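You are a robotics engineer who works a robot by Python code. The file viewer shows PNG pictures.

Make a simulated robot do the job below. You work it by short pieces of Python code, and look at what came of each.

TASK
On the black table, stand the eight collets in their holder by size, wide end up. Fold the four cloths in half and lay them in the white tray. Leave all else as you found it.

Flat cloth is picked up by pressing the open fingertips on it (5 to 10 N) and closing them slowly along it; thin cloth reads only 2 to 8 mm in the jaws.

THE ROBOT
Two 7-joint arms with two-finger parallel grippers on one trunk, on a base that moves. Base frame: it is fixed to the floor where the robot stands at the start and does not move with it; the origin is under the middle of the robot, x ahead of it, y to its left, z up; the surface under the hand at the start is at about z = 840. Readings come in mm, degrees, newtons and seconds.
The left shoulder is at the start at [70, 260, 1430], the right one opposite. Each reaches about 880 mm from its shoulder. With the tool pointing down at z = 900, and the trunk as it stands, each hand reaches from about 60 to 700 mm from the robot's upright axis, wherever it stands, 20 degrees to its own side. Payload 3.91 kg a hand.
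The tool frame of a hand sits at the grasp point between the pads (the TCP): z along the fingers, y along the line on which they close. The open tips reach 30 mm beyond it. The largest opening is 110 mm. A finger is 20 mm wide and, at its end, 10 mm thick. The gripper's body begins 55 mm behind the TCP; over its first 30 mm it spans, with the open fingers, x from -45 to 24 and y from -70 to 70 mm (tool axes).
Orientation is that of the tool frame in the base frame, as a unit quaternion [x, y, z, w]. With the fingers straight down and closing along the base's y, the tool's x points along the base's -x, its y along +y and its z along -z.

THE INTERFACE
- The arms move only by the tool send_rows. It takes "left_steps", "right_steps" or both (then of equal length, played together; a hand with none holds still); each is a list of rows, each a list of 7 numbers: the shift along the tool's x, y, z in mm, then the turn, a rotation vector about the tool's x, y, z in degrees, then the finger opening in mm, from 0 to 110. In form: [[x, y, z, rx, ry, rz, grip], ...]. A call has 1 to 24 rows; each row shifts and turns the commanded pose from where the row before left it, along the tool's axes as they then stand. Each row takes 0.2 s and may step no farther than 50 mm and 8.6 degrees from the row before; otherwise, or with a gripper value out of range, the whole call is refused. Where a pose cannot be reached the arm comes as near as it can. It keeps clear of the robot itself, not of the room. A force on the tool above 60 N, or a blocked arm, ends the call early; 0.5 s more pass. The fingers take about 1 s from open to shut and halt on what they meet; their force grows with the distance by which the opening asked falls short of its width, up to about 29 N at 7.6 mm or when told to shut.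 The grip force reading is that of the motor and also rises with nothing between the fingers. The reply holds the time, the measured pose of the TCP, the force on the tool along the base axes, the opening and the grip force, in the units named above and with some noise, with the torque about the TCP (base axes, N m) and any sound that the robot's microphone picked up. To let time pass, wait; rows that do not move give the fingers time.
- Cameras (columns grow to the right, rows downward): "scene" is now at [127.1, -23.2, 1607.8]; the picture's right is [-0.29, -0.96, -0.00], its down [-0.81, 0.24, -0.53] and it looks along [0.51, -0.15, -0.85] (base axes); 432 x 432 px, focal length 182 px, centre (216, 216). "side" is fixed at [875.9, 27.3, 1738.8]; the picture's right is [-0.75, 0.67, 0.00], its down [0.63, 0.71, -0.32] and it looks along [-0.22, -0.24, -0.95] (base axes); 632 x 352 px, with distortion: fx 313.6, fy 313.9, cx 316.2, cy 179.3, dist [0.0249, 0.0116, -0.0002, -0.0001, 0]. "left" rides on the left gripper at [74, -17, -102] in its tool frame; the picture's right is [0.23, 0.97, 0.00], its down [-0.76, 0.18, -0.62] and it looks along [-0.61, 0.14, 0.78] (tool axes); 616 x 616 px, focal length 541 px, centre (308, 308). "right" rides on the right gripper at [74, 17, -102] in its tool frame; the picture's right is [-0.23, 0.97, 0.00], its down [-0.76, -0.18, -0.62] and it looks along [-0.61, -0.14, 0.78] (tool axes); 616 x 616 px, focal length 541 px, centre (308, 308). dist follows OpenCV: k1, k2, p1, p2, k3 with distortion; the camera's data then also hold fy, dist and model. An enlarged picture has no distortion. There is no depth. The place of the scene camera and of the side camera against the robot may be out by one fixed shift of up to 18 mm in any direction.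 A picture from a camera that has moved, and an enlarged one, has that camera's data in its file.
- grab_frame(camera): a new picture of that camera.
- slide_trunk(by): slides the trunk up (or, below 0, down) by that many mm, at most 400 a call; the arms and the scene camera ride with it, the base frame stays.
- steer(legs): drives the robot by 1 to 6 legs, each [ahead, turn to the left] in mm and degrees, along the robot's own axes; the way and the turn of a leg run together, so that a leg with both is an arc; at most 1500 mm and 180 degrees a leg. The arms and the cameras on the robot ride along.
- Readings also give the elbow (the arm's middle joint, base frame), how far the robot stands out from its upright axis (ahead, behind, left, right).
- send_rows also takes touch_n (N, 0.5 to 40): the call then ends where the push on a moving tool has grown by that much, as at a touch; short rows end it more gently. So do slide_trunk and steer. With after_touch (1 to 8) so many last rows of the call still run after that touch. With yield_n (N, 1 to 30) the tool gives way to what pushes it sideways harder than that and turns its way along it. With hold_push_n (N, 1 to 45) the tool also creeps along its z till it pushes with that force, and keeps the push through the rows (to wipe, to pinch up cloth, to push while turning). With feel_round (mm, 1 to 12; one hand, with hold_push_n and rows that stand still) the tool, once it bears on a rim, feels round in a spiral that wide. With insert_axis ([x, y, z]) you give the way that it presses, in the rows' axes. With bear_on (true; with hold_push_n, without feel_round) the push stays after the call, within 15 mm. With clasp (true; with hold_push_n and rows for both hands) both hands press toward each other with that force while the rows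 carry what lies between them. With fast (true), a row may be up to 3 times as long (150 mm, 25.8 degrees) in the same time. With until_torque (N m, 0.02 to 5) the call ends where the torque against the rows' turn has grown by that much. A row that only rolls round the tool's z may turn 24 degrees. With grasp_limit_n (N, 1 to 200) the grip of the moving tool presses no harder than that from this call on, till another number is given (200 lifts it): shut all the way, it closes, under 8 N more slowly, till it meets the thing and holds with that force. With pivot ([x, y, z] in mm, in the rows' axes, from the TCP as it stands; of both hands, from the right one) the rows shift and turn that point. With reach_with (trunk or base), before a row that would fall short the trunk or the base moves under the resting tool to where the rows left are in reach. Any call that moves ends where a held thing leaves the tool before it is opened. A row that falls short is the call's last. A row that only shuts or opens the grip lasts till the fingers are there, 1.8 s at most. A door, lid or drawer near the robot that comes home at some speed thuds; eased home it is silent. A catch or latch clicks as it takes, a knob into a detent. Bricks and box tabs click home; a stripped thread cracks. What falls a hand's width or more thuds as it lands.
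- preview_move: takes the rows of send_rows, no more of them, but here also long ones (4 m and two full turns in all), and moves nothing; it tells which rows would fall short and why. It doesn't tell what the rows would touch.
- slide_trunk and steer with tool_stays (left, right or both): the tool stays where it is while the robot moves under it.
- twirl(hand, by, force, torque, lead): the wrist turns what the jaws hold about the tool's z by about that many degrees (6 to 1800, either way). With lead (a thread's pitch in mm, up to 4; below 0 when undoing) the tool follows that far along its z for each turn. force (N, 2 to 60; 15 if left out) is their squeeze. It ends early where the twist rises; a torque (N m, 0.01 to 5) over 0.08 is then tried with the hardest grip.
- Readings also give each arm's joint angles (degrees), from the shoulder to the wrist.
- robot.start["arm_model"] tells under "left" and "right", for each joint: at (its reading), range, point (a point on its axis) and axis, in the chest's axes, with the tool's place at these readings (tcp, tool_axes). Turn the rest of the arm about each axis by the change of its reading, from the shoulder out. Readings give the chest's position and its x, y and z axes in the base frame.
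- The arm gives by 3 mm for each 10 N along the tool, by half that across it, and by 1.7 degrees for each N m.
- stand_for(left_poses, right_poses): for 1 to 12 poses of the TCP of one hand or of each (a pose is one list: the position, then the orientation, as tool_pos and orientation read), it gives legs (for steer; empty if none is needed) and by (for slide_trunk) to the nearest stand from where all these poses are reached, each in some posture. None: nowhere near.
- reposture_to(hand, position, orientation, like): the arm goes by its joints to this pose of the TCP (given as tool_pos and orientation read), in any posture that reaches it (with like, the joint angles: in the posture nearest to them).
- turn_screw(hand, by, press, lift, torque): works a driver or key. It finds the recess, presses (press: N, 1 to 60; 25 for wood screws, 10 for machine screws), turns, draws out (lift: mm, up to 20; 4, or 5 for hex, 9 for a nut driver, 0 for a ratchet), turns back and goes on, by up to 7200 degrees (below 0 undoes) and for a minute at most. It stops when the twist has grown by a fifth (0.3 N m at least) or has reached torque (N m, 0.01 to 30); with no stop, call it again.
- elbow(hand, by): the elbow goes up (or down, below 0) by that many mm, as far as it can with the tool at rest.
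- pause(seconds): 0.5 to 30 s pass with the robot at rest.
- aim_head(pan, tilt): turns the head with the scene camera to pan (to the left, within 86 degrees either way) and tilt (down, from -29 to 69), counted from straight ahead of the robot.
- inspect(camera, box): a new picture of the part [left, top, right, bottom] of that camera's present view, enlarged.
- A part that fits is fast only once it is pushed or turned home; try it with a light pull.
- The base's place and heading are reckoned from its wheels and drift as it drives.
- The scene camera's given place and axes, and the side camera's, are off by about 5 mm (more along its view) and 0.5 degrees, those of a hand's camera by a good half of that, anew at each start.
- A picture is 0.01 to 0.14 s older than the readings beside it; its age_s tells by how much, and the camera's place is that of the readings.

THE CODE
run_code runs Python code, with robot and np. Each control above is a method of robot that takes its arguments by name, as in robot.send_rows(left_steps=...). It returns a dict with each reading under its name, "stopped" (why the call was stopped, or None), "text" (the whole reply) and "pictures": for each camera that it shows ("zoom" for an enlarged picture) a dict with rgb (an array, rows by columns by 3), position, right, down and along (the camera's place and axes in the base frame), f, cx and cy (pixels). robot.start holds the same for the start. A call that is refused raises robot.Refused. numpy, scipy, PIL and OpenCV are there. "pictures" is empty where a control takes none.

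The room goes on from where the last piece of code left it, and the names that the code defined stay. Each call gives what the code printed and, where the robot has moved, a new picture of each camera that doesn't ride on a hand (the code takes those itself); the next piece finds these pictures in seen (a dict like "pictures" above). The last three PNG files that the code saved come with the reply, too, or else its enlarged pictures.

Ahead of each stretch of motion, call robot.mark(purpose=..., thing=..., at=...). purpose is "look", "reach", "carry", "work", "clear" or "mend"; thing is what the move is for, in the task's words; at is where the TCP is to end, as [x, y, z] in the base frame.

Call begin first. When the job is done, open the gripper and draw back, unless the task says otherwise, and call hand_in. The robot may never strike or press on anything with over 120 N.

Request:
begin()

```text
The code runs in /workdir/runs/start0.
clock: 0.0
left_tool_pos: [623.1, 112.4, 1050.2]
left_orientation: [-0.002, 1.0, 0.001, 0.0]
left_contact_force: [0.0, 0.0, 0.0]
left_wrist_torque: [0.0, 0.0, 0.0]
left_width: 110.0
left_grasp_force: 0.1
left_joint angles: [39.8, -10.5, -8.0, 69.0, -8.5, -110.0, 21.0]
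left_elbow: [331.0, 187.0, 1164.0]
right_tool_pos: [418.4, -321.1, 1032.2]
right_orientation: [0.0, 1.0, 0.0, -0.001]
right_contact_force: [0.0, 0.0, 0.0]
right_wrist_torque: [0.0, 0.0, 0.0]
right_width: 110.0
right_grasp_force: 0.2
right_joint angles: [76.5, 49.4, -99.9, 115.5, -75.4, -16.5, 154.7]
right_elbow: [331.0, -528.0, 1362.0]
trunk travel left (down, up): [-940.0, 0.0]
robot x, y, heading: [1.1, 0.0, -0.2]
stands out: [670.0, 280.0, 330.0, 600.0]
chest position: [0.3, -0.2, 1429.9]
chest axes: [[1.0, 0.0, -0.0002], [0.0, 1.0, 0.0002], [0.0002, -0.0002, 1.0]]
head pan, tilt: [-16.6, 58.1]
at 0 s; pictures: scene, side
```

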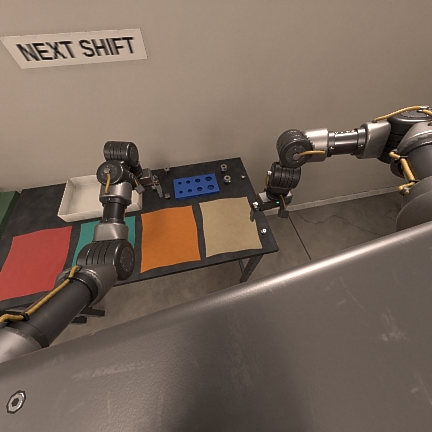

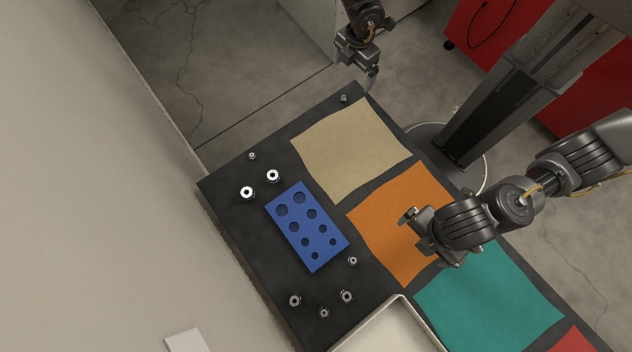

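```python
import json
print(robot.start.keys())
print(robot.start['arm_model'])
for k,v in robot.start['pictures'].items():
    print(k,{a:b for a,b in v.items() if a!='rgb'})
from PIL import Image
def save(p,name,scale=1):
    im=Image.fromarray(p['rgb'] if isinstance(p,dict) else p)
    if scale!=1: im=im.resize((int(im.width*scale),int(im.height*scale)),Image.LANCZOS)
    im.save(name)
r=robot.inspect(camera='side',box=[190,70,410,340]); z1=r['pictures']['zoom']; print(z1['rgb'].shape,{a:b for a,b in z1.items() if a!='rgb'}); save(z1,'a.png')
r=robot.inspect(camera='scene',box=[0,130,290,330]); z2=r['pictures']['zoom']; print(z2['rgb'].shape,{a:b for a,b in z2.items() if a!='rgb'}); save(z2,'b.png')
r=robot.grab_frame(camera='left'); L0=r['pictures']['left']; save(L0,'c.png')
```

```text
dict_keys(['stopped', 'text', 'clock', 'left_tool_pos', 'left_orientation', 'left_contact_force', 'left_wrist_torque', 'left_width', 'left_grasp_force', 'left_joint angles', 'left_elbow', 'right_tool_pos', 'right_orientation', 'right_contact_force', 'right_wrist_torque', 'right_width', 'right_grasp_force', 'right_joint angles', 'right_elbow', 'trunk travel left (down, up)', 'robot x, y, heading', 'stands out', 'chest position', 'chest axes', 'head pan, tilt', 'pictures', 'arm_model'])
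{'left': {'at': [39.79, -10.5, -8.0, 68.98, -8.48, -110.03, 20.99], 'range': [[-66.0, 170.0], [-23.0, 147.0], [-147.0, 147.0], [2.0, 144.0], [-84.0, 84.0], [-115.0, 115.0], [-172.0, 172.0]], 'point': [[69.7, 188.0, 0.1], [69.7, 260.4, 0.0], [141.2, 239.7, -85.7], [331.0, 187.1, -265.5], [554.6, 138.5, -216.0], [622.7, 112.6, -189.5], [622.7, 112.6, -244.5]], 'axis': [[0.0, -1.0, 0.0002], [0.7683, 0.0001, 0.6401], [-0.6293, 0.1824, 0.7554], [-0.2225, -0.9737, 0.0497], [-0.3203, 0.1212, 0.9395], [-0.3558, -0.9346, -0.0008], [-0.0003, -0.0007, 1.0]], 'slides': [False, False, False, False, False, False, False], 'tcp': [622.7, 112.7, -379.5], 'tool_axes': [[-1.0, -0.0026, -0.0003], [-0.0026, 1.0, 0.0007], [0.0003, 0.0007, -1.0]]}, 'right': {'at': [76.47, 49.44, -99.86, 115.49, -75.35, -16.45, 154.67], 'range': [[-66.0, 170.0], [-23.0, 147.0], [-147.0, 147.0], [2.0, 144.0], [-84.0, 84.0], [-115.0, 115.0], [-172.0, 172.0]], 'point': [[69.7, -187.6, 0.1], [69.7, -259.9, 0.1], [141.5, -346.2, -17.1], [330.3, -527.6, -67.9], [438.1, -330.2, -133.1], [418.2, -320.8, -207.5], [418.2, -320.8, -262.5]], 'axis': [[0.0, -1.0, 0.0002], [-0.2337, -0.0001, -0.9723], [0.6323, -0.7597, -0.1519], [0.3567, 0.1114, 0.9275], [0.8667, -0.4102, -0.284], [0.4277, 0.9039, -0.0004], [-0.001, 0.0, -1.0]], 'slides': [False, False, False, False, False, False, False], 'tcp': [418.0, -320.8, -397.5], 'tool_axes': [[-1.0, -0.0001, 0.001], [-0.0001, 1.0, 0.0], [-0.001, 0.0, -1.0]]}}
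scene {'position': array([ 127.1,  -23.2, 1607.8]), 'right': array([-2.862e-01, -9.582e-01, -1.000e-04]), 'down': array([-0.8137,  0.2431, -0.5279]), 'along': array([ 0.5059, -0.151 , -0.8493]), 'f': 182.0, 'cx': 216.0, 'cy': 216.0, 'age_s': 0.043}
right {'position': array([ 345.7, -303.4, 1134.8]), 'right': array([ 2.293e-01,  9.734e-01, -9.000e-04]), 'down': array([ 0.7627, -0.1791,  0.6214]), 'along': array([ 0.6047, -0.1432, -0.7835]), 'f': 541.4, 'cx': 308.0, 'cy': 308.0, 'age_s': 0.021}
left {'position': array([ 550.5,   94.1, 1152.8]), 'right': array([-2.276e-01,  9.737e-01,  6.000e-04]), 'down': array([0.7624, 0.1777, 0.6222]), 'along': array([ 0.6058,  0.1421, -0.7829]), 'f': 541.4, 'cx': 308.0, 'cy': 308.0, 'age_s': 0.034}
side {'position': array([ 875.9,   27.3, 1738.8]), 'right': array([-0.7463,  0.6656,  0.    ]), 'down': array([ 0.6299,  0.7062, -0.3234]), 'along': array([-0.2153, -0.2413, -0.9463]), 'f': 313.6, 'cx': 316.2, 'cy': 179.3, 'fy': 313.9, 'dist': array([ 0.0249,  0.0116, -0.0002, -0.0001,  0.    ]), 'model': 'radial', 'age_s': 0.044}
(351, 632, 3) {'position': array([ 875.9,   27.3, 1738.8]), 'right': array([-0.7463,  0.6656,  0.    ]), 'down': array([ 0.6299,  0.7062, -0.3234]), 'along': array([-0.2153, -0.2413, -0.9463]), 'f': 410.5, 'cx': 336.9, 'cy': 142.3, 'age_s': 0.044}
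(432, 432, 3) {'position': array([ 127.1,  -23.2, 1607.8]), 'right': array([-2.862e-01, -9.582e-01, -1.000e-04]), 'down': array([-0.8137,  0.2431, -0.5279]), 'along': array([ 0.5059, -0.151 , -0.8493]), 'f': 271.1, 'cx': 321.8, 'cy': 195.1, 'age_s': 0.043}
at 0 s; pictures: a.png, b.png, c.png
```

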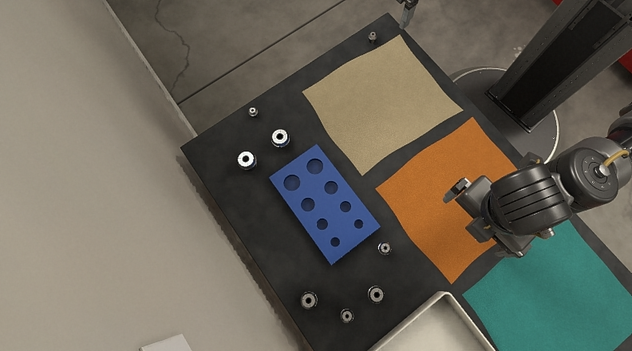

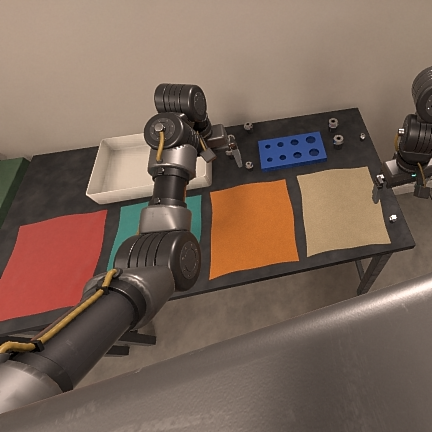

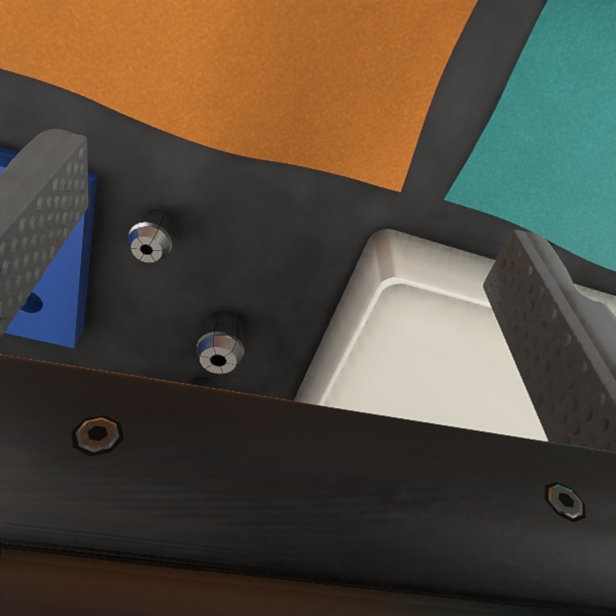

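```python
def zoom(cam,box,name=None):
    r=robot.inspect(camera=cam,box=box); z=r['pictures']['zoom']
    if name: save(z,name)
    return z
Zs1=zoom('side',[225,140,345,215],'a.png')
Zs2=zoom('side',[255,185,375,265],'b.png')
Zs3=zoom('side',[270,250,390,325],'c.png')
for z in (Zs1,Zs2,Zs3): print(z['rgb'].shape,z['f'],z['cx'],z['cy'])
```

```text
(351, 632, 3) 1469.8 461.5 183.8
(351, 632, 3) 1380.5 321.1 -25.3
(351, 632, 3) 1482.6 250.9 -333.3
at 0 s; pictures: a.png, b.png, c.png
```

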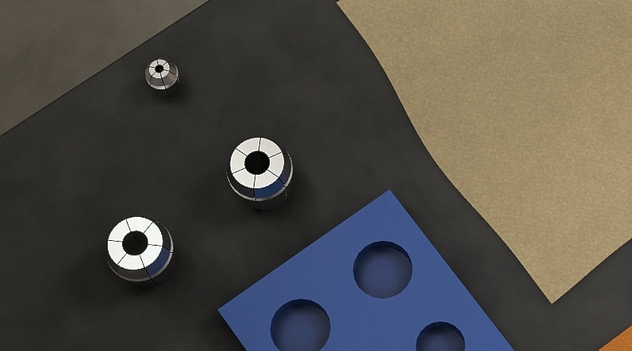

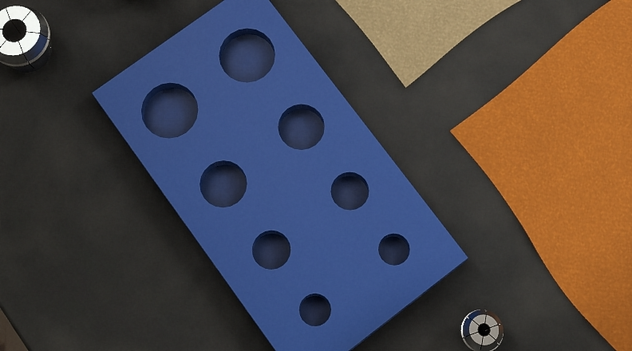

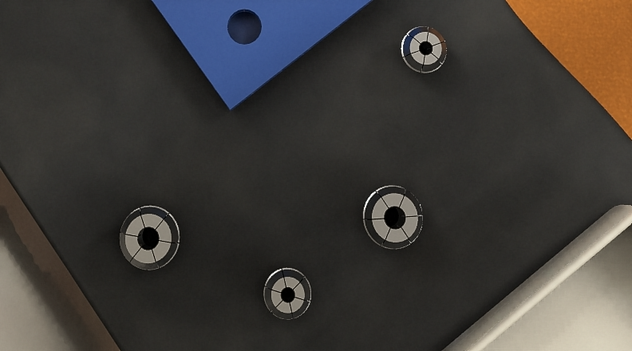

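```python
Zc1=zoom('scene',[190,145,262,217],'a.png')
Zc2=zoom('scene',[130,150,202,222],'b.png')
R0=robot.grab_frame(camera='right')['pictures']['right']; save(R0,'c.png')
```

```text
at 0 s; pictures: a.png, b.png, c.png
```

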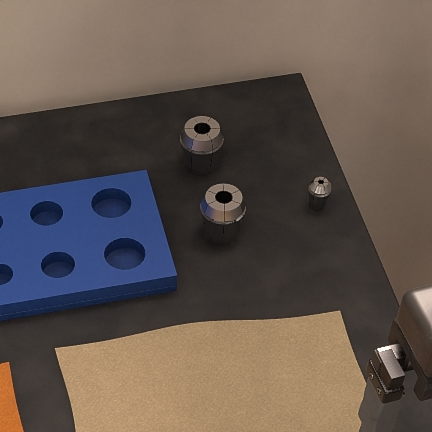

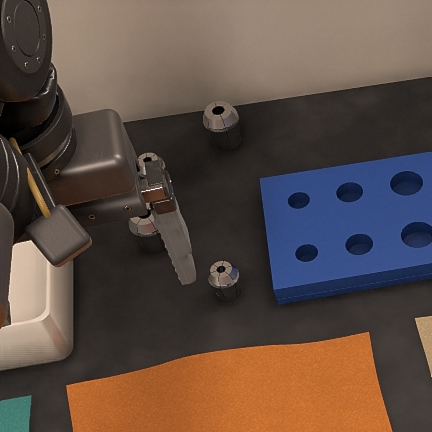

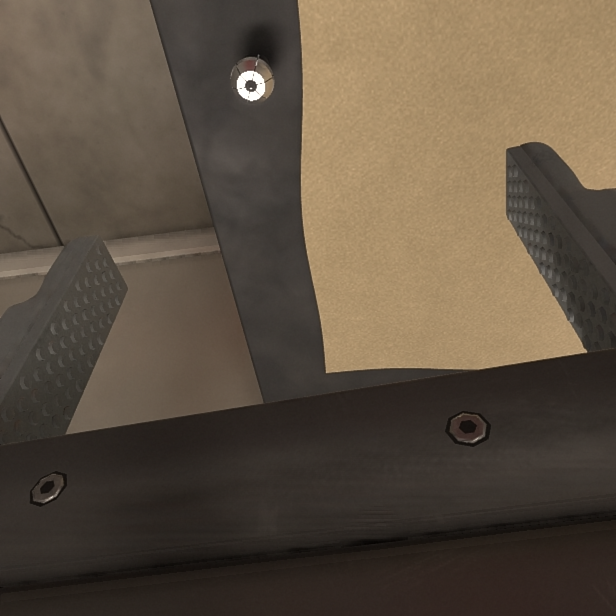

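```python
import cv2
def ray(p,u,v):
    x=(u-p['cx'])/p['f']; y=(v-p['cy'])/p.get('fy',p['f'])
    if 'dist' in p:
        K=np.eye(3); q=cv2.undistortPoints(np.array([[[x,y]]],float),K,np.array(p['dist'],float))[0,0]; x,y=q
    d=np.array(p['along'])+x*np.array(p['right'])+y*np.array(p['down'])
    return np.array(p['position'],float), d/np.linalg.norm(d)
def onz(p,u,v,z):
    o,d=ray(p,u,v); return o+d*(z-o[2])/d[2]
def proj(p,P):
    q=np.array(P,float)-np.array(p['position']); x=q@np.array(p['right']); y=q@np.array(p['down']); z=q@np.array(p['along'])
    x/=z;y/=z
    if 'dist' in p:
        k1,k2,p1,p2,k3=p['dist']; r2=x*x+y*y; s=1+k1*r2+k2*r2*r2+k3*r2**3
        x,y=x*s+2*p1*x*y+p2*(r2+2*x*x), y*s+p1*(r2+2*y*y)+2*p2*x*y
    return np.array([p['cx']+p['f']*x,p['cy']+p.get('fy',p['f'])*y])
def tri(rs):
    A=np.zeros((3,3));b=np.zeros(3)
    for o,d in rs:
        M=np.eye(3)-np.outer(d,d);A+=M;b+=M@o
    P=np.linalg.solve(A,b)
    return P,[float(np.linalg.norm(np.cross(P-o,d))) for o,d in rs]
S0=robot.start['pictures']['side']; C0=robot.start['pictures']['scene']
# top-hole centres
side_pts={'A':(Zs1,134.5,243),'B':(Zs1,257,162),'C':(Zs1,159,69),'D':(Zs3,425.5,48),'E':(Zs3,394.5,217),'F':(Zs3,287.5,295),'G':(Zs3,148,238),'H':(z1,372,35)}
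for k,(p,u,v) in side_pts.items(): print(k,onz(p,u,v,875).round(1))
sc={'A':(Zc1,202,128),'B':(Zc1,224,197),'C':(Zc1,321,182),'D':(Zc2,221,269),'G':(Zc2,218,110),'F':(Zc2,148,159)}
for k in sc: print(k,tri([ray(*side_pts[k]),ray(*sc[k])]))
print('D',tri([ray(*side_pts['D']),ray(L0,146.5,249.5)]),tri([ray(*sc['D']),ray(L0,146.5,249.5)]))
print('E',tri([ray(*side_pts['E']),ray(L0,218,360)]))
print('H',tri([ray(*side_pts['H']),ray(R0,250.5,86)]))
a=zoom('left',[110,195,200,285]);b=zoom('left',[175,300,265,390]);c=zoom('right',[207,35,297,125])
Image.fromarray(np.hstack([a['rgb'],b['rgb'],c['rgb']])).save('a.png')
ZD,ZE,ZH=a,b,c
```

```text
A [ 854.4 -297.7  875. ]
B [ 765.1 -288.7  875. ]
C [ 771.9 -379.2  875. ]
D [757.4  43.  875. ]
E [832.3  96.4 875. ]
F [902.4  86.6 875. ]
G [939.8  14.9 875. ]
H [ 431.1 -342.6  875. ]
A (array([ 854.80742797, -288.01424321,  892.03069869]), [3.0658366498333764, 3.065836649833431])
B (array([ 767.20726028, -279.95677142,  891.01123065]), [2.6736055925375126, 2.673605592537616])
C (array([ 772.23062856, -375.80634014,  876.68032516]), [2.3624761885856573, 2.3624761885859007])
D (array([757.190068  ,  46.86182949, 875.69324463]), [3.890072526419106, 3.8900725264191243])
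G (array([938.74818249,  19.74284816, 884.23848027]), [4.722114496787278, 4.722114496787276])
F (array([901.93322614,  90.88185357, 877.07293601]), [4.404573885141051, 4.404573885141016])
D (array([754.57030925,  39.89098773, 860.54115764]), [3.481397085633615, 3.481397085633541]) (array([714.62670341,  47.07163929, 921.1117059 ]), [2.6963104628605823, 2.6963104628604446])
E (array([831.89455438,  94.94233966, 869.20040592]), [1.911655717715677, 1.9116557177157099])
H (array([ 418.98595549, -351.49824084,  851.84278823]), [0.947519405284126, 0.9475194052841173])
at 0 s; pictures: a.png
```

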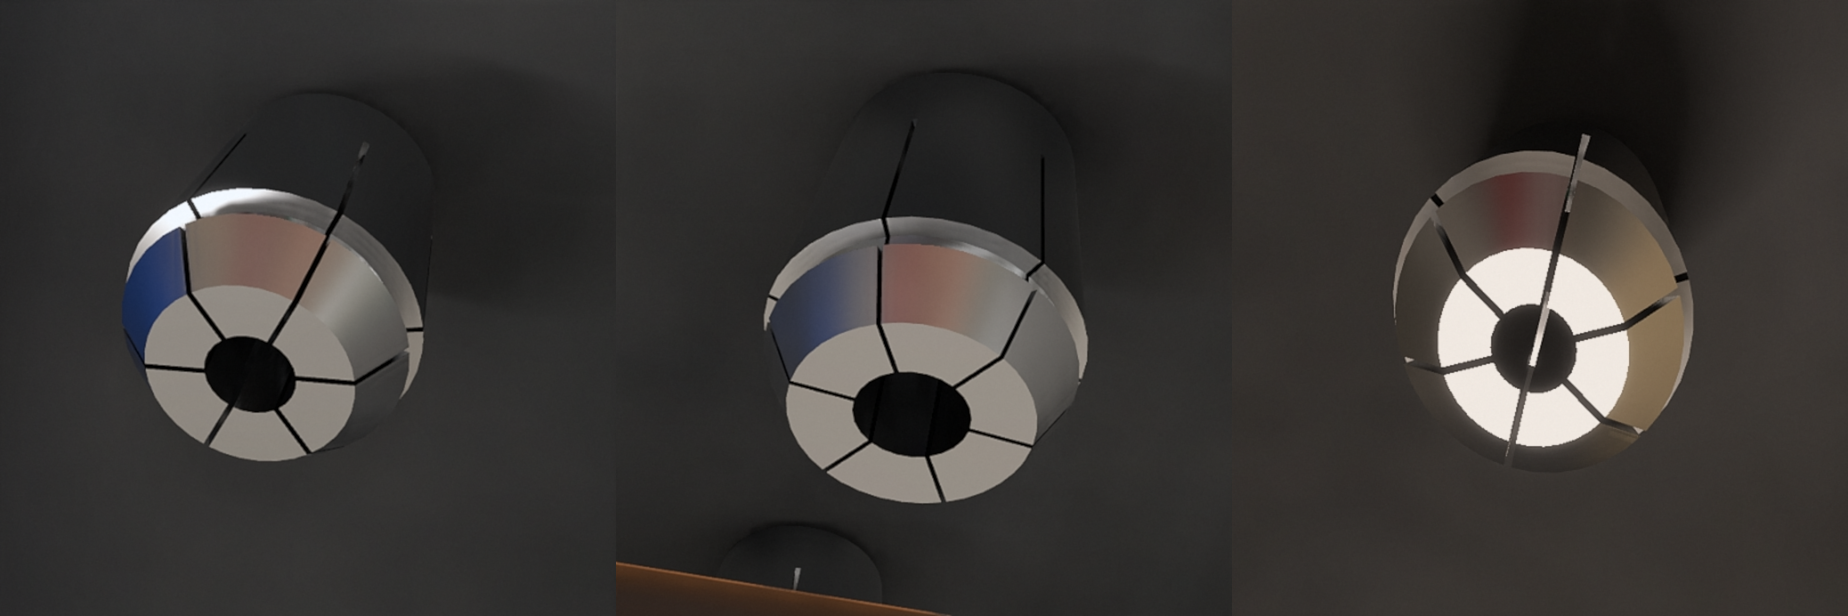

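```python
Zc3=zoom('scene',[40,160,160,280],'a.png')
Zc4=zoom('scene',[0,200,130,330],'b.png')
Zc5=zoom('scene',[130,170,280,320],'c.png')
```

```text
at 0 s; pictures: a.png, b.png, c.png
```

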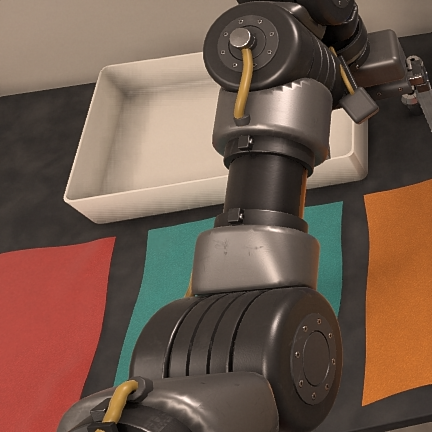

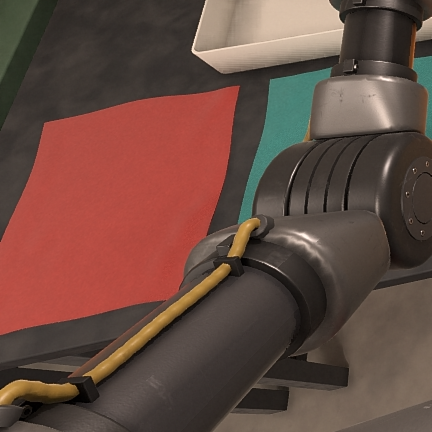

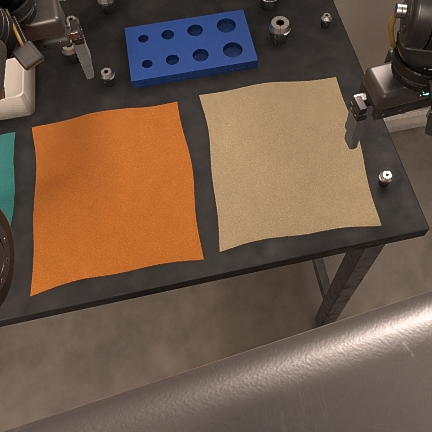

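```python
np.set_printoptions(suppress=True,precision=1,linewidth=160)
def show(n,p,pts,z):
    P=np.array([onz(p,u,v,z) for u,v in pts]); print(n,P[:,:2].tolist().__class__ and np.round(P[:,:2]).tolist(),'sides',[round(np.linalg.norm(P[i]-P[(i+1)%len(P)])) for i in range(len(P))]); return P
show('tan sc',Zc5,[(199,95),(336,77),(381,225),(219,251)],842)
show('tan side',z1,[(361,176),(303,91),(400,35),(463,110)],842)
show('orange sc',Zc5,[(32,127),(177,102),(203,259),(30,296)],842)
show('teal sc',Zc3,[(148,229),(343,201)],842)
show('red sc',Zc4,[(44,123),(239,86)],842)
show('red sc',z2,[(19,226),(107,210),(-1,319)],842)
show('tray rim',Zc3,[(100,66),(64,200)],910)
show('tray rim',z2,[(101,139),(86,195),(212,171)],910)
show('table',z2,[(358,108),(415,246),(0,335),(33,155)],840)
show('table',z1,[(180,147),(389,13)],840)
show('holder',Zs2,[(92,93),(467,258)],860)
hs=[(169.5,110),(247,55),(223.5,184),(301,127),(271.5,250),(350,191),(315,310),(394,249.5)]
show('holes',Zs2,hs,860)
for n,rs in dict(TFR=[(Zc1,340,311),(R0,325,372)],TFRs=[(Zc1,340,311),(Zs1,336,2)],TFL=[(Zc1,55,348),(Zs1,552,303)],OFR=[(Zc2,370,333),(Zs2,450,131)],OFL=[(Zc2,66,385),(z1,452,284)],OFLh=[(L0,401,191),(z1,452,284)],hole=[(Zc1,111,203),(Zs2,169.5,110)]).items():
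    print(n,tri([ray(*r) for r in rs]))
print(onz(R0,325,372,842),onz(L0,401,191,842),onz(L0,444,200,842))
```

```text
tan sc [[685.0, -98.0], [652.0, -350.0], [362.0, -309.0], [394.0, -58.0]] sides [254, 292, 253, 293]
tan side [[685.0, -106.0], [646.0, -353.0], [361.0, -309.0], [395.0, -63.0]] sides [251, 288, 249, 293]
orange sc [[701.0, 195.0], [681.0, -57.0], [389.0, -32.0], [407.0, 221.0]] sides [253, 293, 253, 295]
teal sc [[728.0, 477.0], [699.0, 224.0]] sides [255, 255]
red sc [[742.0, 772.0], [728.0, 518.0]] sides [254, 254]
red sc [[744.0, 774.0], [727.0, 519.0], [461.0, 750.0]] sides [256, 353, 285]
tray rim [[983.0, 523.0], [750.0, 538.0]] sides [233, 233]
tray rim [[983.0, 523.0], [748.0, 538.0], [731.0, 164.0]] sides [235, 374, 438]
table [[951.0, -427.0], [333.0, -375.0], [419.0, 738.0], [1054.0, 807.0]] sides [620, 1116, 639, 1238]
table [[949.0, -434.0], [335.0, -376.0]] sides [617, 617]
holder [[842.0, -235.0], [733.0, 5.0]] sides [264, 264]
holes [[812.0, -193.0], [750.0, -188.0], [817.0, -133.0], [755.0, -128.0], [821.0, -81.0], [759.0, -76.0], [825.0, -35.0], [763.0, -30.0]] sides [62, 87, 62, 81, 62, 77, 62, 170]
TFR (array([ 682. , -368.1,  795.9]), [1.0689398360176081, 1.0689398360175326])
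TFRs (array([ 649.8, -350.4,  845.1]), [2.199620407583719, 2.199620407583571])
TFL (array([ 682.6, -101.2,  844.9]), [2.994465569192208, 2.9944655691922235])
OFR (array([680.7, -60.5, 841.4]), [2.755883285689118, 2.7558832856891327])
OFL (array([699.9, 191.5, 842.8]), [4.009693314967531, 4.009693314967524])
OFLh (array([696.1, 191.8, 820.7]), [0.39477967501853994, 0.39477967501854805])
hole (array([ 812. , -187.9,  866.2]), [3.4474779523787182, 3.4474779523786747])
[ 635.2 -358.6  842. ] [686.7 185.9 842. ] [686.4 214.5 842. ]
at 0 s; pictures: none, as the robot has not moved
```

```python
def zat(cam,P,base=None,half=None):
    p=base or {'scene':C0,'side':S0}[cam]
    u,v=proj(p,P); H,W=p['rgb'].shape[:2]; hw,hh=W/12,H/12
    if half: hw=hh=half
    return zoom(cam,[u-hw,v-hh,u+hw,v+hh])
def crop(p,u,v,h,s):
    M=np.array([[s,0,(h-u)*s+ (s-1)/2*0],[0,s,(h-v)*s]],float)
    return cv2.warpAffine(p['rgb'],M,(2*h*s,2*h*s),flags=cv2.INTER_CUBIC)
def gam(a,g=0.6): return (255*(a/255.)**g).astype(np.uint8)
rough={'A':[855,-288,886],'B':[767,-280,886],'C':[772,-376,872],'D':[757,47,875],'E':[832,99,880],'F':[902,91,875],'G':[939,20,882],'H':[430,-343,872]}
ims=[];ZC={};ZS={}
for k,P in rough.items():
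    ZC[k]=zat('scene',P); ZS[k]=zat('side',P)
row1=np.hstack([gam(crop(ZC[k],*proj(ZC[k],np.array(rough[k])-[0,0,15]),45,5)) for k in 'ABCD'])
row2=np.hstack([gam(crop(ZC[k],*proj(ZC[k],np.array(rough[k])-[0,0,15]),45,5)) for k in 'EFGH'])
Image.fromarray(np.vstack([row1,row2])).save('a.png')
row1=np.hstack([gam(crop(ZS[k],*proj(ZS[k],np.array(rough[k])-[0,0,10]),56,4)) for k in 'ABCD'])
row2=np.hstack([gam(crop(ZS[k],*proj(ZS[k],np.array(rough[k])-[0,0,10]),56,4)) for k in 'EFGH'])
Image.fromarray(np.vstack([row1,row2])).save('b.png')
ZHo=zat('scene',[785,-115,855]); Image.fromarray(gam(cv2.resize(ZHo['rgb'],None,fx=3,fy=3,interpolation=cv2.INTER_CUBIC),0.7)).save('c.png')
print(ZHo['f'],ZS['A']['f'],ZC['A']['f'])
```

```text
1092.0 1878.8 1092.0
at 0 s; pictures: a.png, b.png, c.png
```

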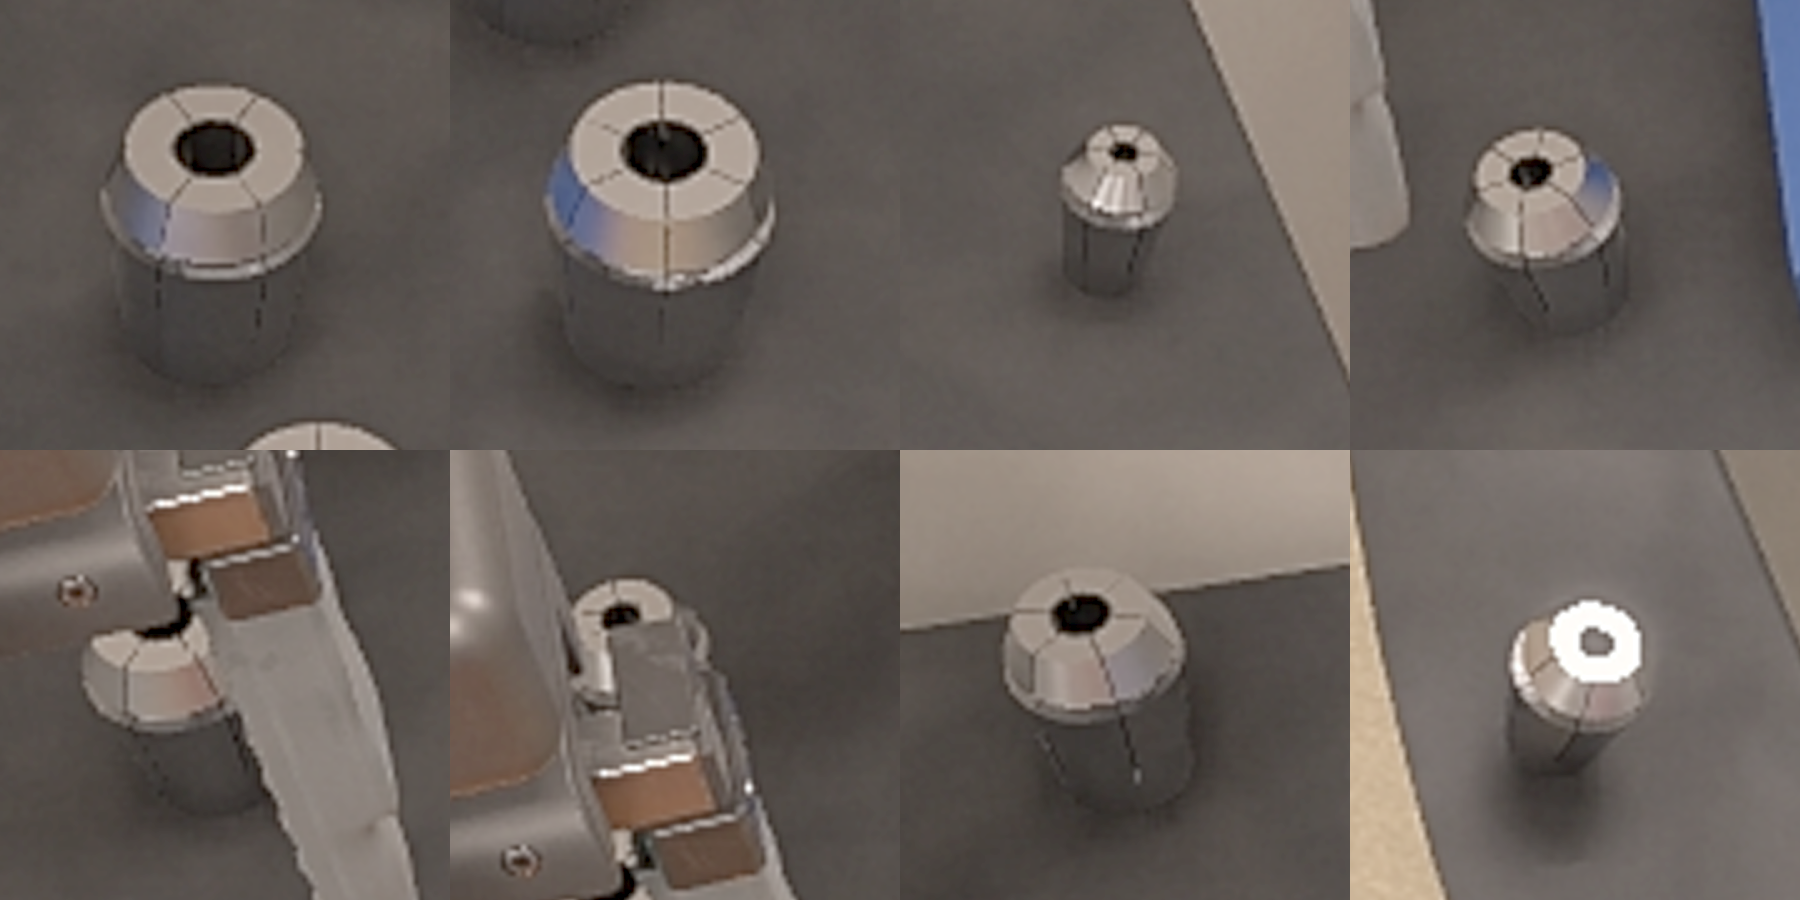

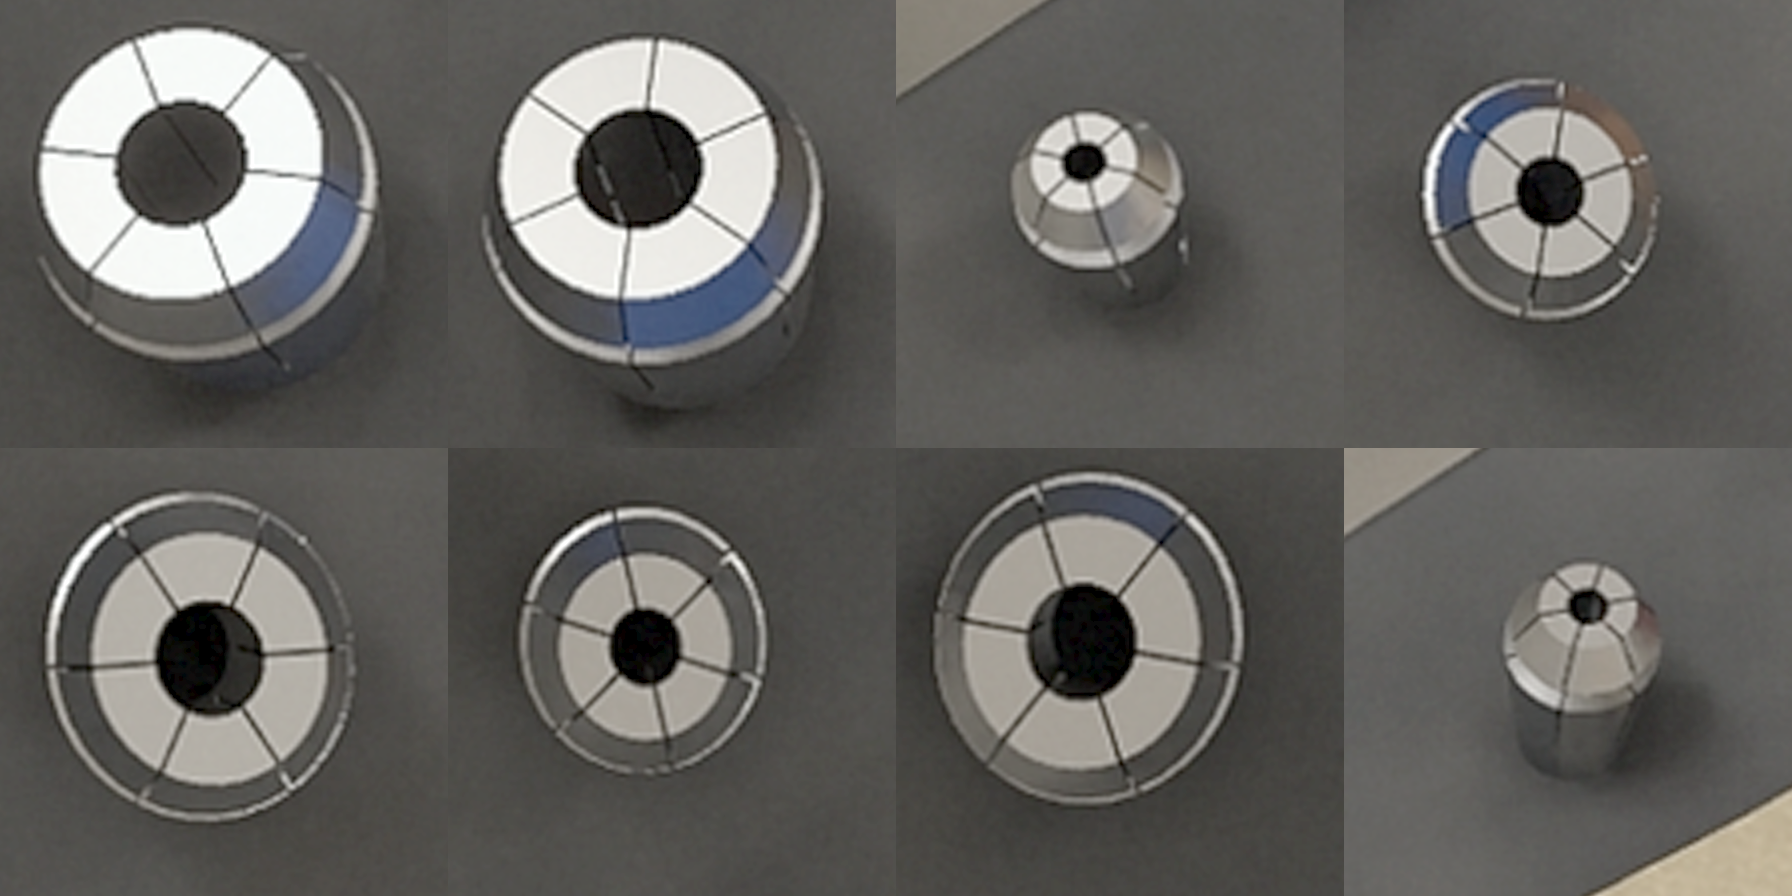

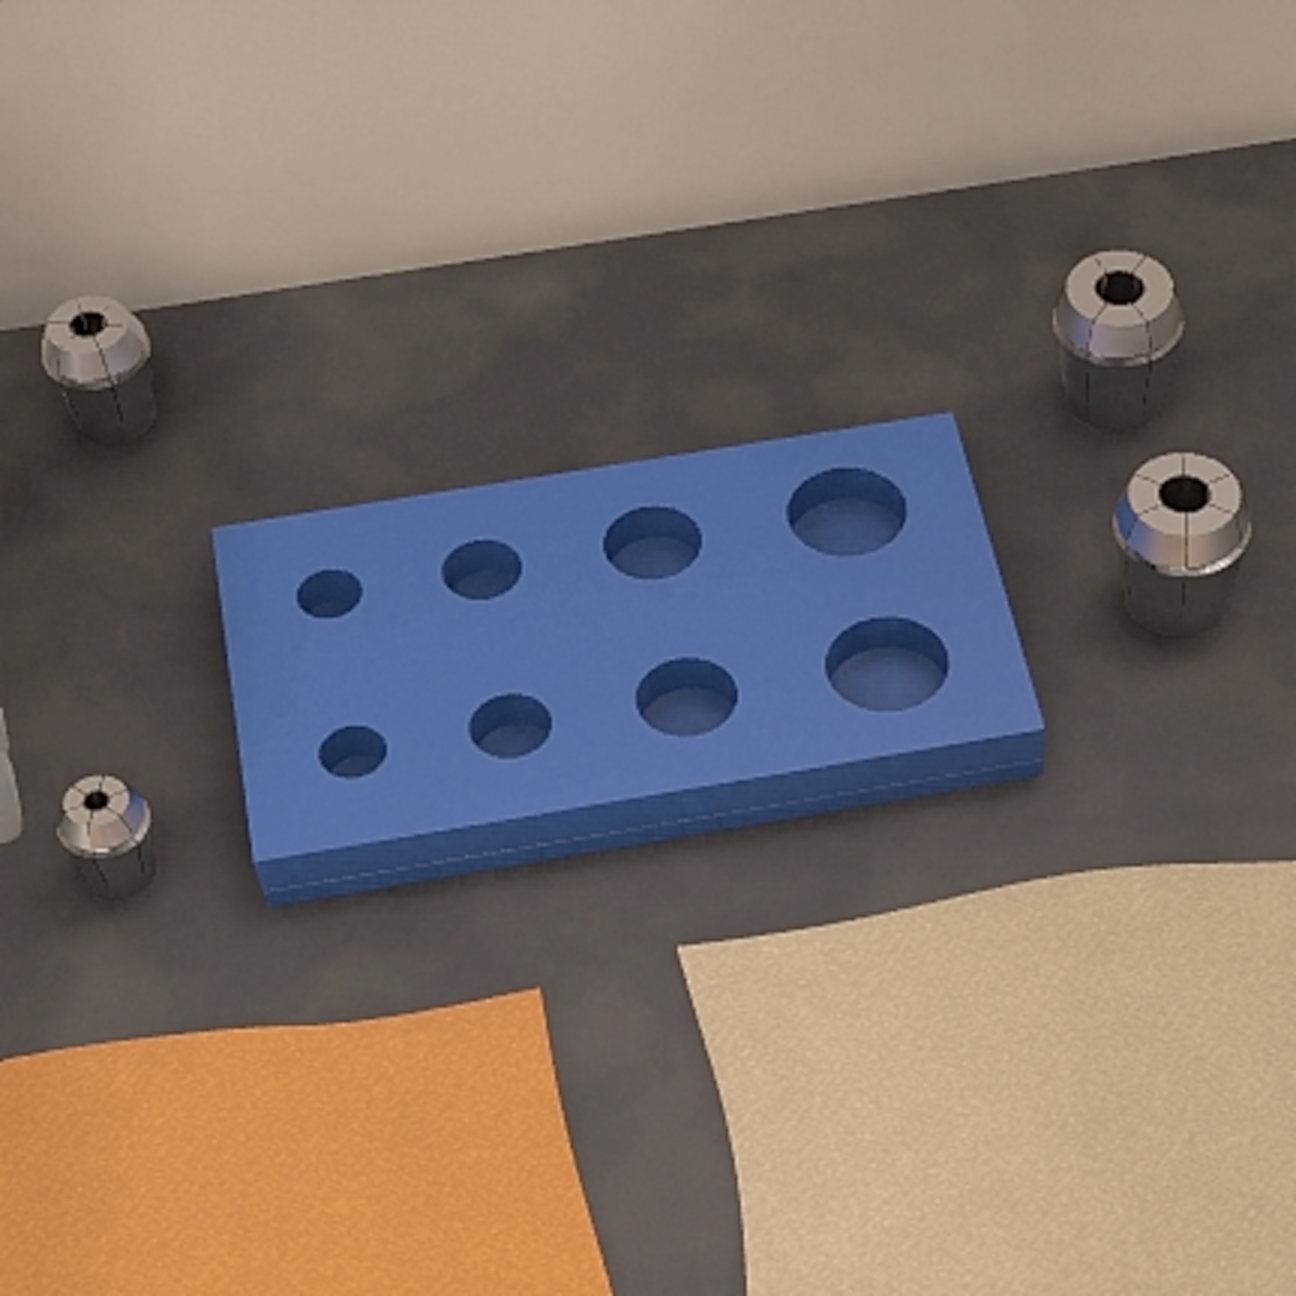

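```python
from scipy.optimize import least_squares
def height(p,bot,top,z0=840):
    B=onz(p,*bot,z0)
    r=least_squares(lambda h: proj(p,B+[0,0,h[0]])-np.array(top),[10.]); return B,r.x[0]
f3=lambda u,v:((u+0.5)/3-0.5,(v+0.5)/3-0.5)
print(height(ZHo,f3(1042,774),f3(1043,729)),height(ZHo,f3(1042,774),f3(1042,760)))
print(height(ZHo,f3(271,906),f3(255,861)),height(ZHo,f3(271,906),f3(266,891)))
# hole depth : far rim top -> far floor edge
P=onz(ZHo,*f3(886,617),860); print('depth',least_squares(lambda h: proj(ZHo,P-[0,0,h[0]])[1]-f3(886,651)[1],[10.]).x)
# collet profile from scene crops: (top centre, top halfwidth, ring near edge v, ring halfwidth, bottom near edge v)
def uncrop(p,P,dz,h,s,i,u,v):
    u0,v0=proj(p,np.array(P)-[0,0,dz]); return ((u-(i%4)*2*h*s)/s-h+u0,(v-(i//4)*2*h*s)/s-h+v0)
meas={'A':(0,(214,148),(124,304),(212,278),(101,322),(208,383)),'B':(1,(664,150),(569,759),(661,289),(546,776),(652,389)),
'C':(2,(1123,151),(1086,1161),(1115,228),(1060,1177),(1103,296)),'D':(3,(1531,171),(1476,1586),(1546,264),(1467,1622),(1572,333)),
'G':(6,(1081,612),(1012,1151),(1099,722),(1004,1186),(1132,812)),'H':(7,(1596,641),(1551,1641),(1578,731),(1510,1652),(1553,777))}
for k,(i,tc,tw,rn,rw,bn) in meas.items():
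    p=ZC[k]; U=lambda u,v:uncrop(p,rough[k],15,45,5,i,u,v)
    def circ(c,r): 
        a=np.linspace(0,2*np.pi,360); return np.array([proj(p,c+np.array([r*np.cos(t),r*np.sin(t),0])) for t in a[::3]])
    def res(x):
        X,Y,H,hr,R,rt=x; rb=R-np.tan(np.radians(8))*hr
        t=circ(np.array([X,Y,840+H]),rt); r=circ(np.array([X,Y,840+hr]),R); b=circ(np.array([X,Y,840.]),rb)
        return np.r_[proj(p,[X,Y,840+H])-U(*tc),np.ptp(t[:,0])-(tw[1]-tw[0])/5,np.ptp(r[:,0])-(rw[1]-rw[0])/5,r[:,1].max()-U(*rn)[1],b[:,1].max()-U(*bn)[1]]
    s=least_squares(res,[*rough[k][:2],40,30,15,10]); print(k,s.x,'bottom dia',2*(s.x[4]-0.1405*s.x[3]))
# hole diameters
for (u0,u1,v) in [(787,907,511),(825,949,664),(603,702,542),(636,739,697),(441,522,570),(469,552,726),(297,362,594),(319,387,751)]:
    c=onz(ZHo,*f3((u0+u1)/2,v),860)
    a=np.linspace(0,2*np.pi,120); w=np.ptp([proj(ZHo,c+[10*np.cos(t),10*np.sin(t),0])[0] for t in a]); print(c,(u1-u0)/3/w*20)
```

```text
(array([ 716.9, -218. ,  840. ]), np.float64(20.86899943526638)) (array([ 716.9, -218. ,  840. ]), np.float64(6.578566274364709))
(array([734.3,  11.6, 840. ]), np.float64(21.723881514525182)) (array([734.3,  11.6, 840. ]), np.float64(7.287621061856226))
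depth [15.4]
A [ 861.6 -287.5   44.4   31.8   21.    16.9] bottom dia 33.0250285239945
B [ 772.2 -278.8   45.4   31.9   20.8   17. ] bottom dia 32.71942460136688
C [ 778.2 -376.2   30.1   21.3   10.9    6.9] bottom dia 15.73311896914615
D [759.9  51.2  32.9  24.1  13.2   9.3] bottom dia 19.6559855511315
G [944.9  24.7  38.8  27.4  17.1  12.9] bottom dia 26.45985809494601
H [ 428.6 -342.4   31.2   22.4   10.7    6.7] bottom dia 15.195504950921578
[ 817.5 -185.9  860. ] 36.949318956308325
[ 754.8 -181.   860. ] 36.957863677269366
[ 822.2 -125.5  860. ] 30.247997099709792
[ 759.4 -121.   860. ] 30.45986874453599
[826. -73. 860.] 24.55144309980237
[763.5 -68.4 860. ] 24.351344351539783
[829.7 -26.9 860. ] 19.55955890291093
[767.5 -22.2 860. ] 19.806345261363727
at 0 s; pictures: none, as the robot has not moved
```

```python
from scipy.spatial.transform import Rotation as Rot
st=robot.start
def pose(r,h): return np.array(r[h+'_tool_pos'],float),Rot.from_quat(r[h+'_orientation'])
out=[];FZ={}
for h,p in (('left',L0),('right',R0)):
    T,Rm=pose(st,h); row=[]
    for sg in (-1,1):
        c=proj(p,T+Rm.apply([0,sg*55,15])); u=min(max(c[0],90),526)
        z=zoom(h,[u-90,c[1]-90,u+90,c[1]+90]); FZ[h,sg]=z; im=gam(z['rgb'],0.7).copy()
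        for a,b in (([10,55,30],[-10,55,30]),([10,55,30],[10,55,-20]),([-10,55,30],[-10,55,-20]),([10,55,30],[10,65,30])):
            A=proj(z,T+Rm.apply(np.array(a)*[1,sg,1]));B=proj(z,T+Rm.apply(np.array(b)*[1,sg,1]))
            cv2.line(im,tuple(np.round(A).astype(int)),tuple(np.round(B).astype(int)),(255,0,0),1)
        row.append(im)
    out.append(np.hstack(row))
Image.fromarray(np.vstack(out)).save('a.png')
q=[0,1,0,0]
print(robot.stand_for(left_poses=[[925,15,900]+q,[925,15,960]+q,[745,40,900]+q,[805,-130,950]+q],right_poses=[[845,-295,950]+q,[812,-30,950]+q,[415,-347,900]+q]))
```

```text
{'stopped': None, 'text': 'legs: [[0.0, 11.3], [382.4, 0.0], [0.0, -26.3]]\nby: 0.0', 'legs': [[0.0, 11.3], [382.4, 0.0], [0.0, -26.3]], 'by': 0.0, 'pictures': {}}
at 0 s; pictures: scene, side, a.png
```

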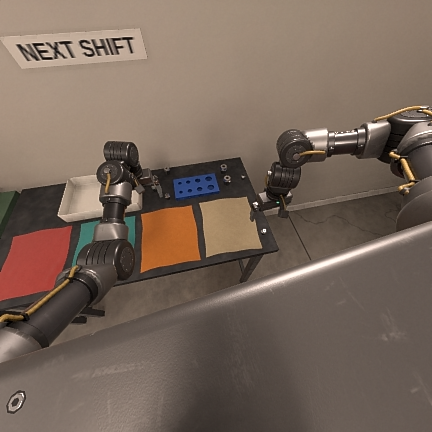

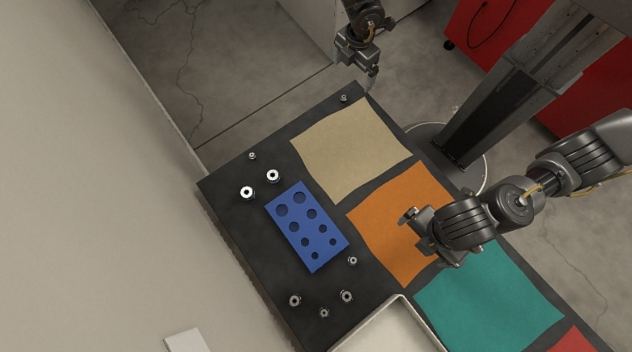

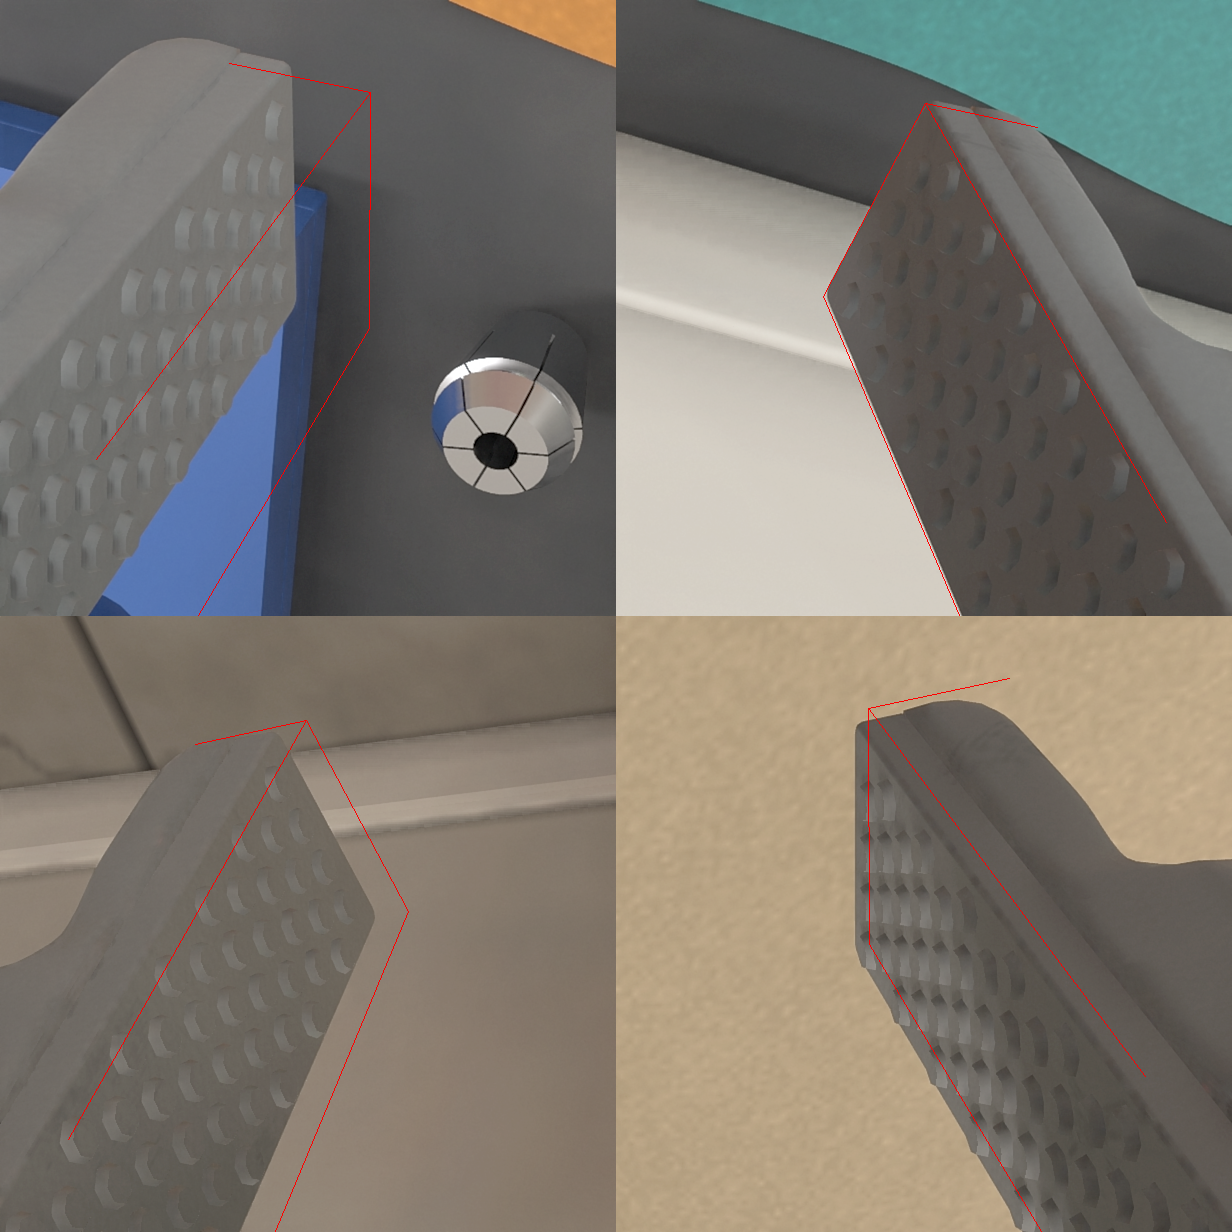

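```python
Zb=zoom('side',[380,0,632,220]); 
im=gam(cv2.resize(Zb['rgb'],None,fx=2,fy=2,interpolation=cv2.INTER_CUBIC),0.7).copy()
def draw(im,p,pts,s=1,col=(255,0,0),closed=False):
    q=np.array([(proj(p,P)+0.5)*s-0.5 for P in pts]); cv2.polylines(im,[np.round(q*16).astype(np.int32)],closed,col,1,cv2.LINE_AA,4)
SH=np.array([14,5,0.])
draw(im,Zb,[SH+[0,0,z] for z in (0,1400)],2)
for z in (200,400,600,840,1000,1200):
    draw(im,Zb,[SH+[100*np.cos(t),100*np.sin(t),z] for t in np.linspace(0,6.283,50)],2,(0,255,0))
draw(im,Zb,[SH+[280*np.cos(t),280*np.sin(t),100] for t in np.linspace(0,6.283,50)],2,(0,255,255))
Image.fromarray(im).save('a.png')
Zf=zoom('scene',[0,240,280,400]); save(gam(Zf['rgb'],0.6),'b.png',2)
print(onz(C0,105,313,0),onz(C0,88,321,0),onz(C0,243,283,0))
```

```text
[478.  777.4   0. ] [458.4 900.9   0. ] [ 379.6 -336.9    0. ]
at 0 s; pictures: a.png, b.png
```

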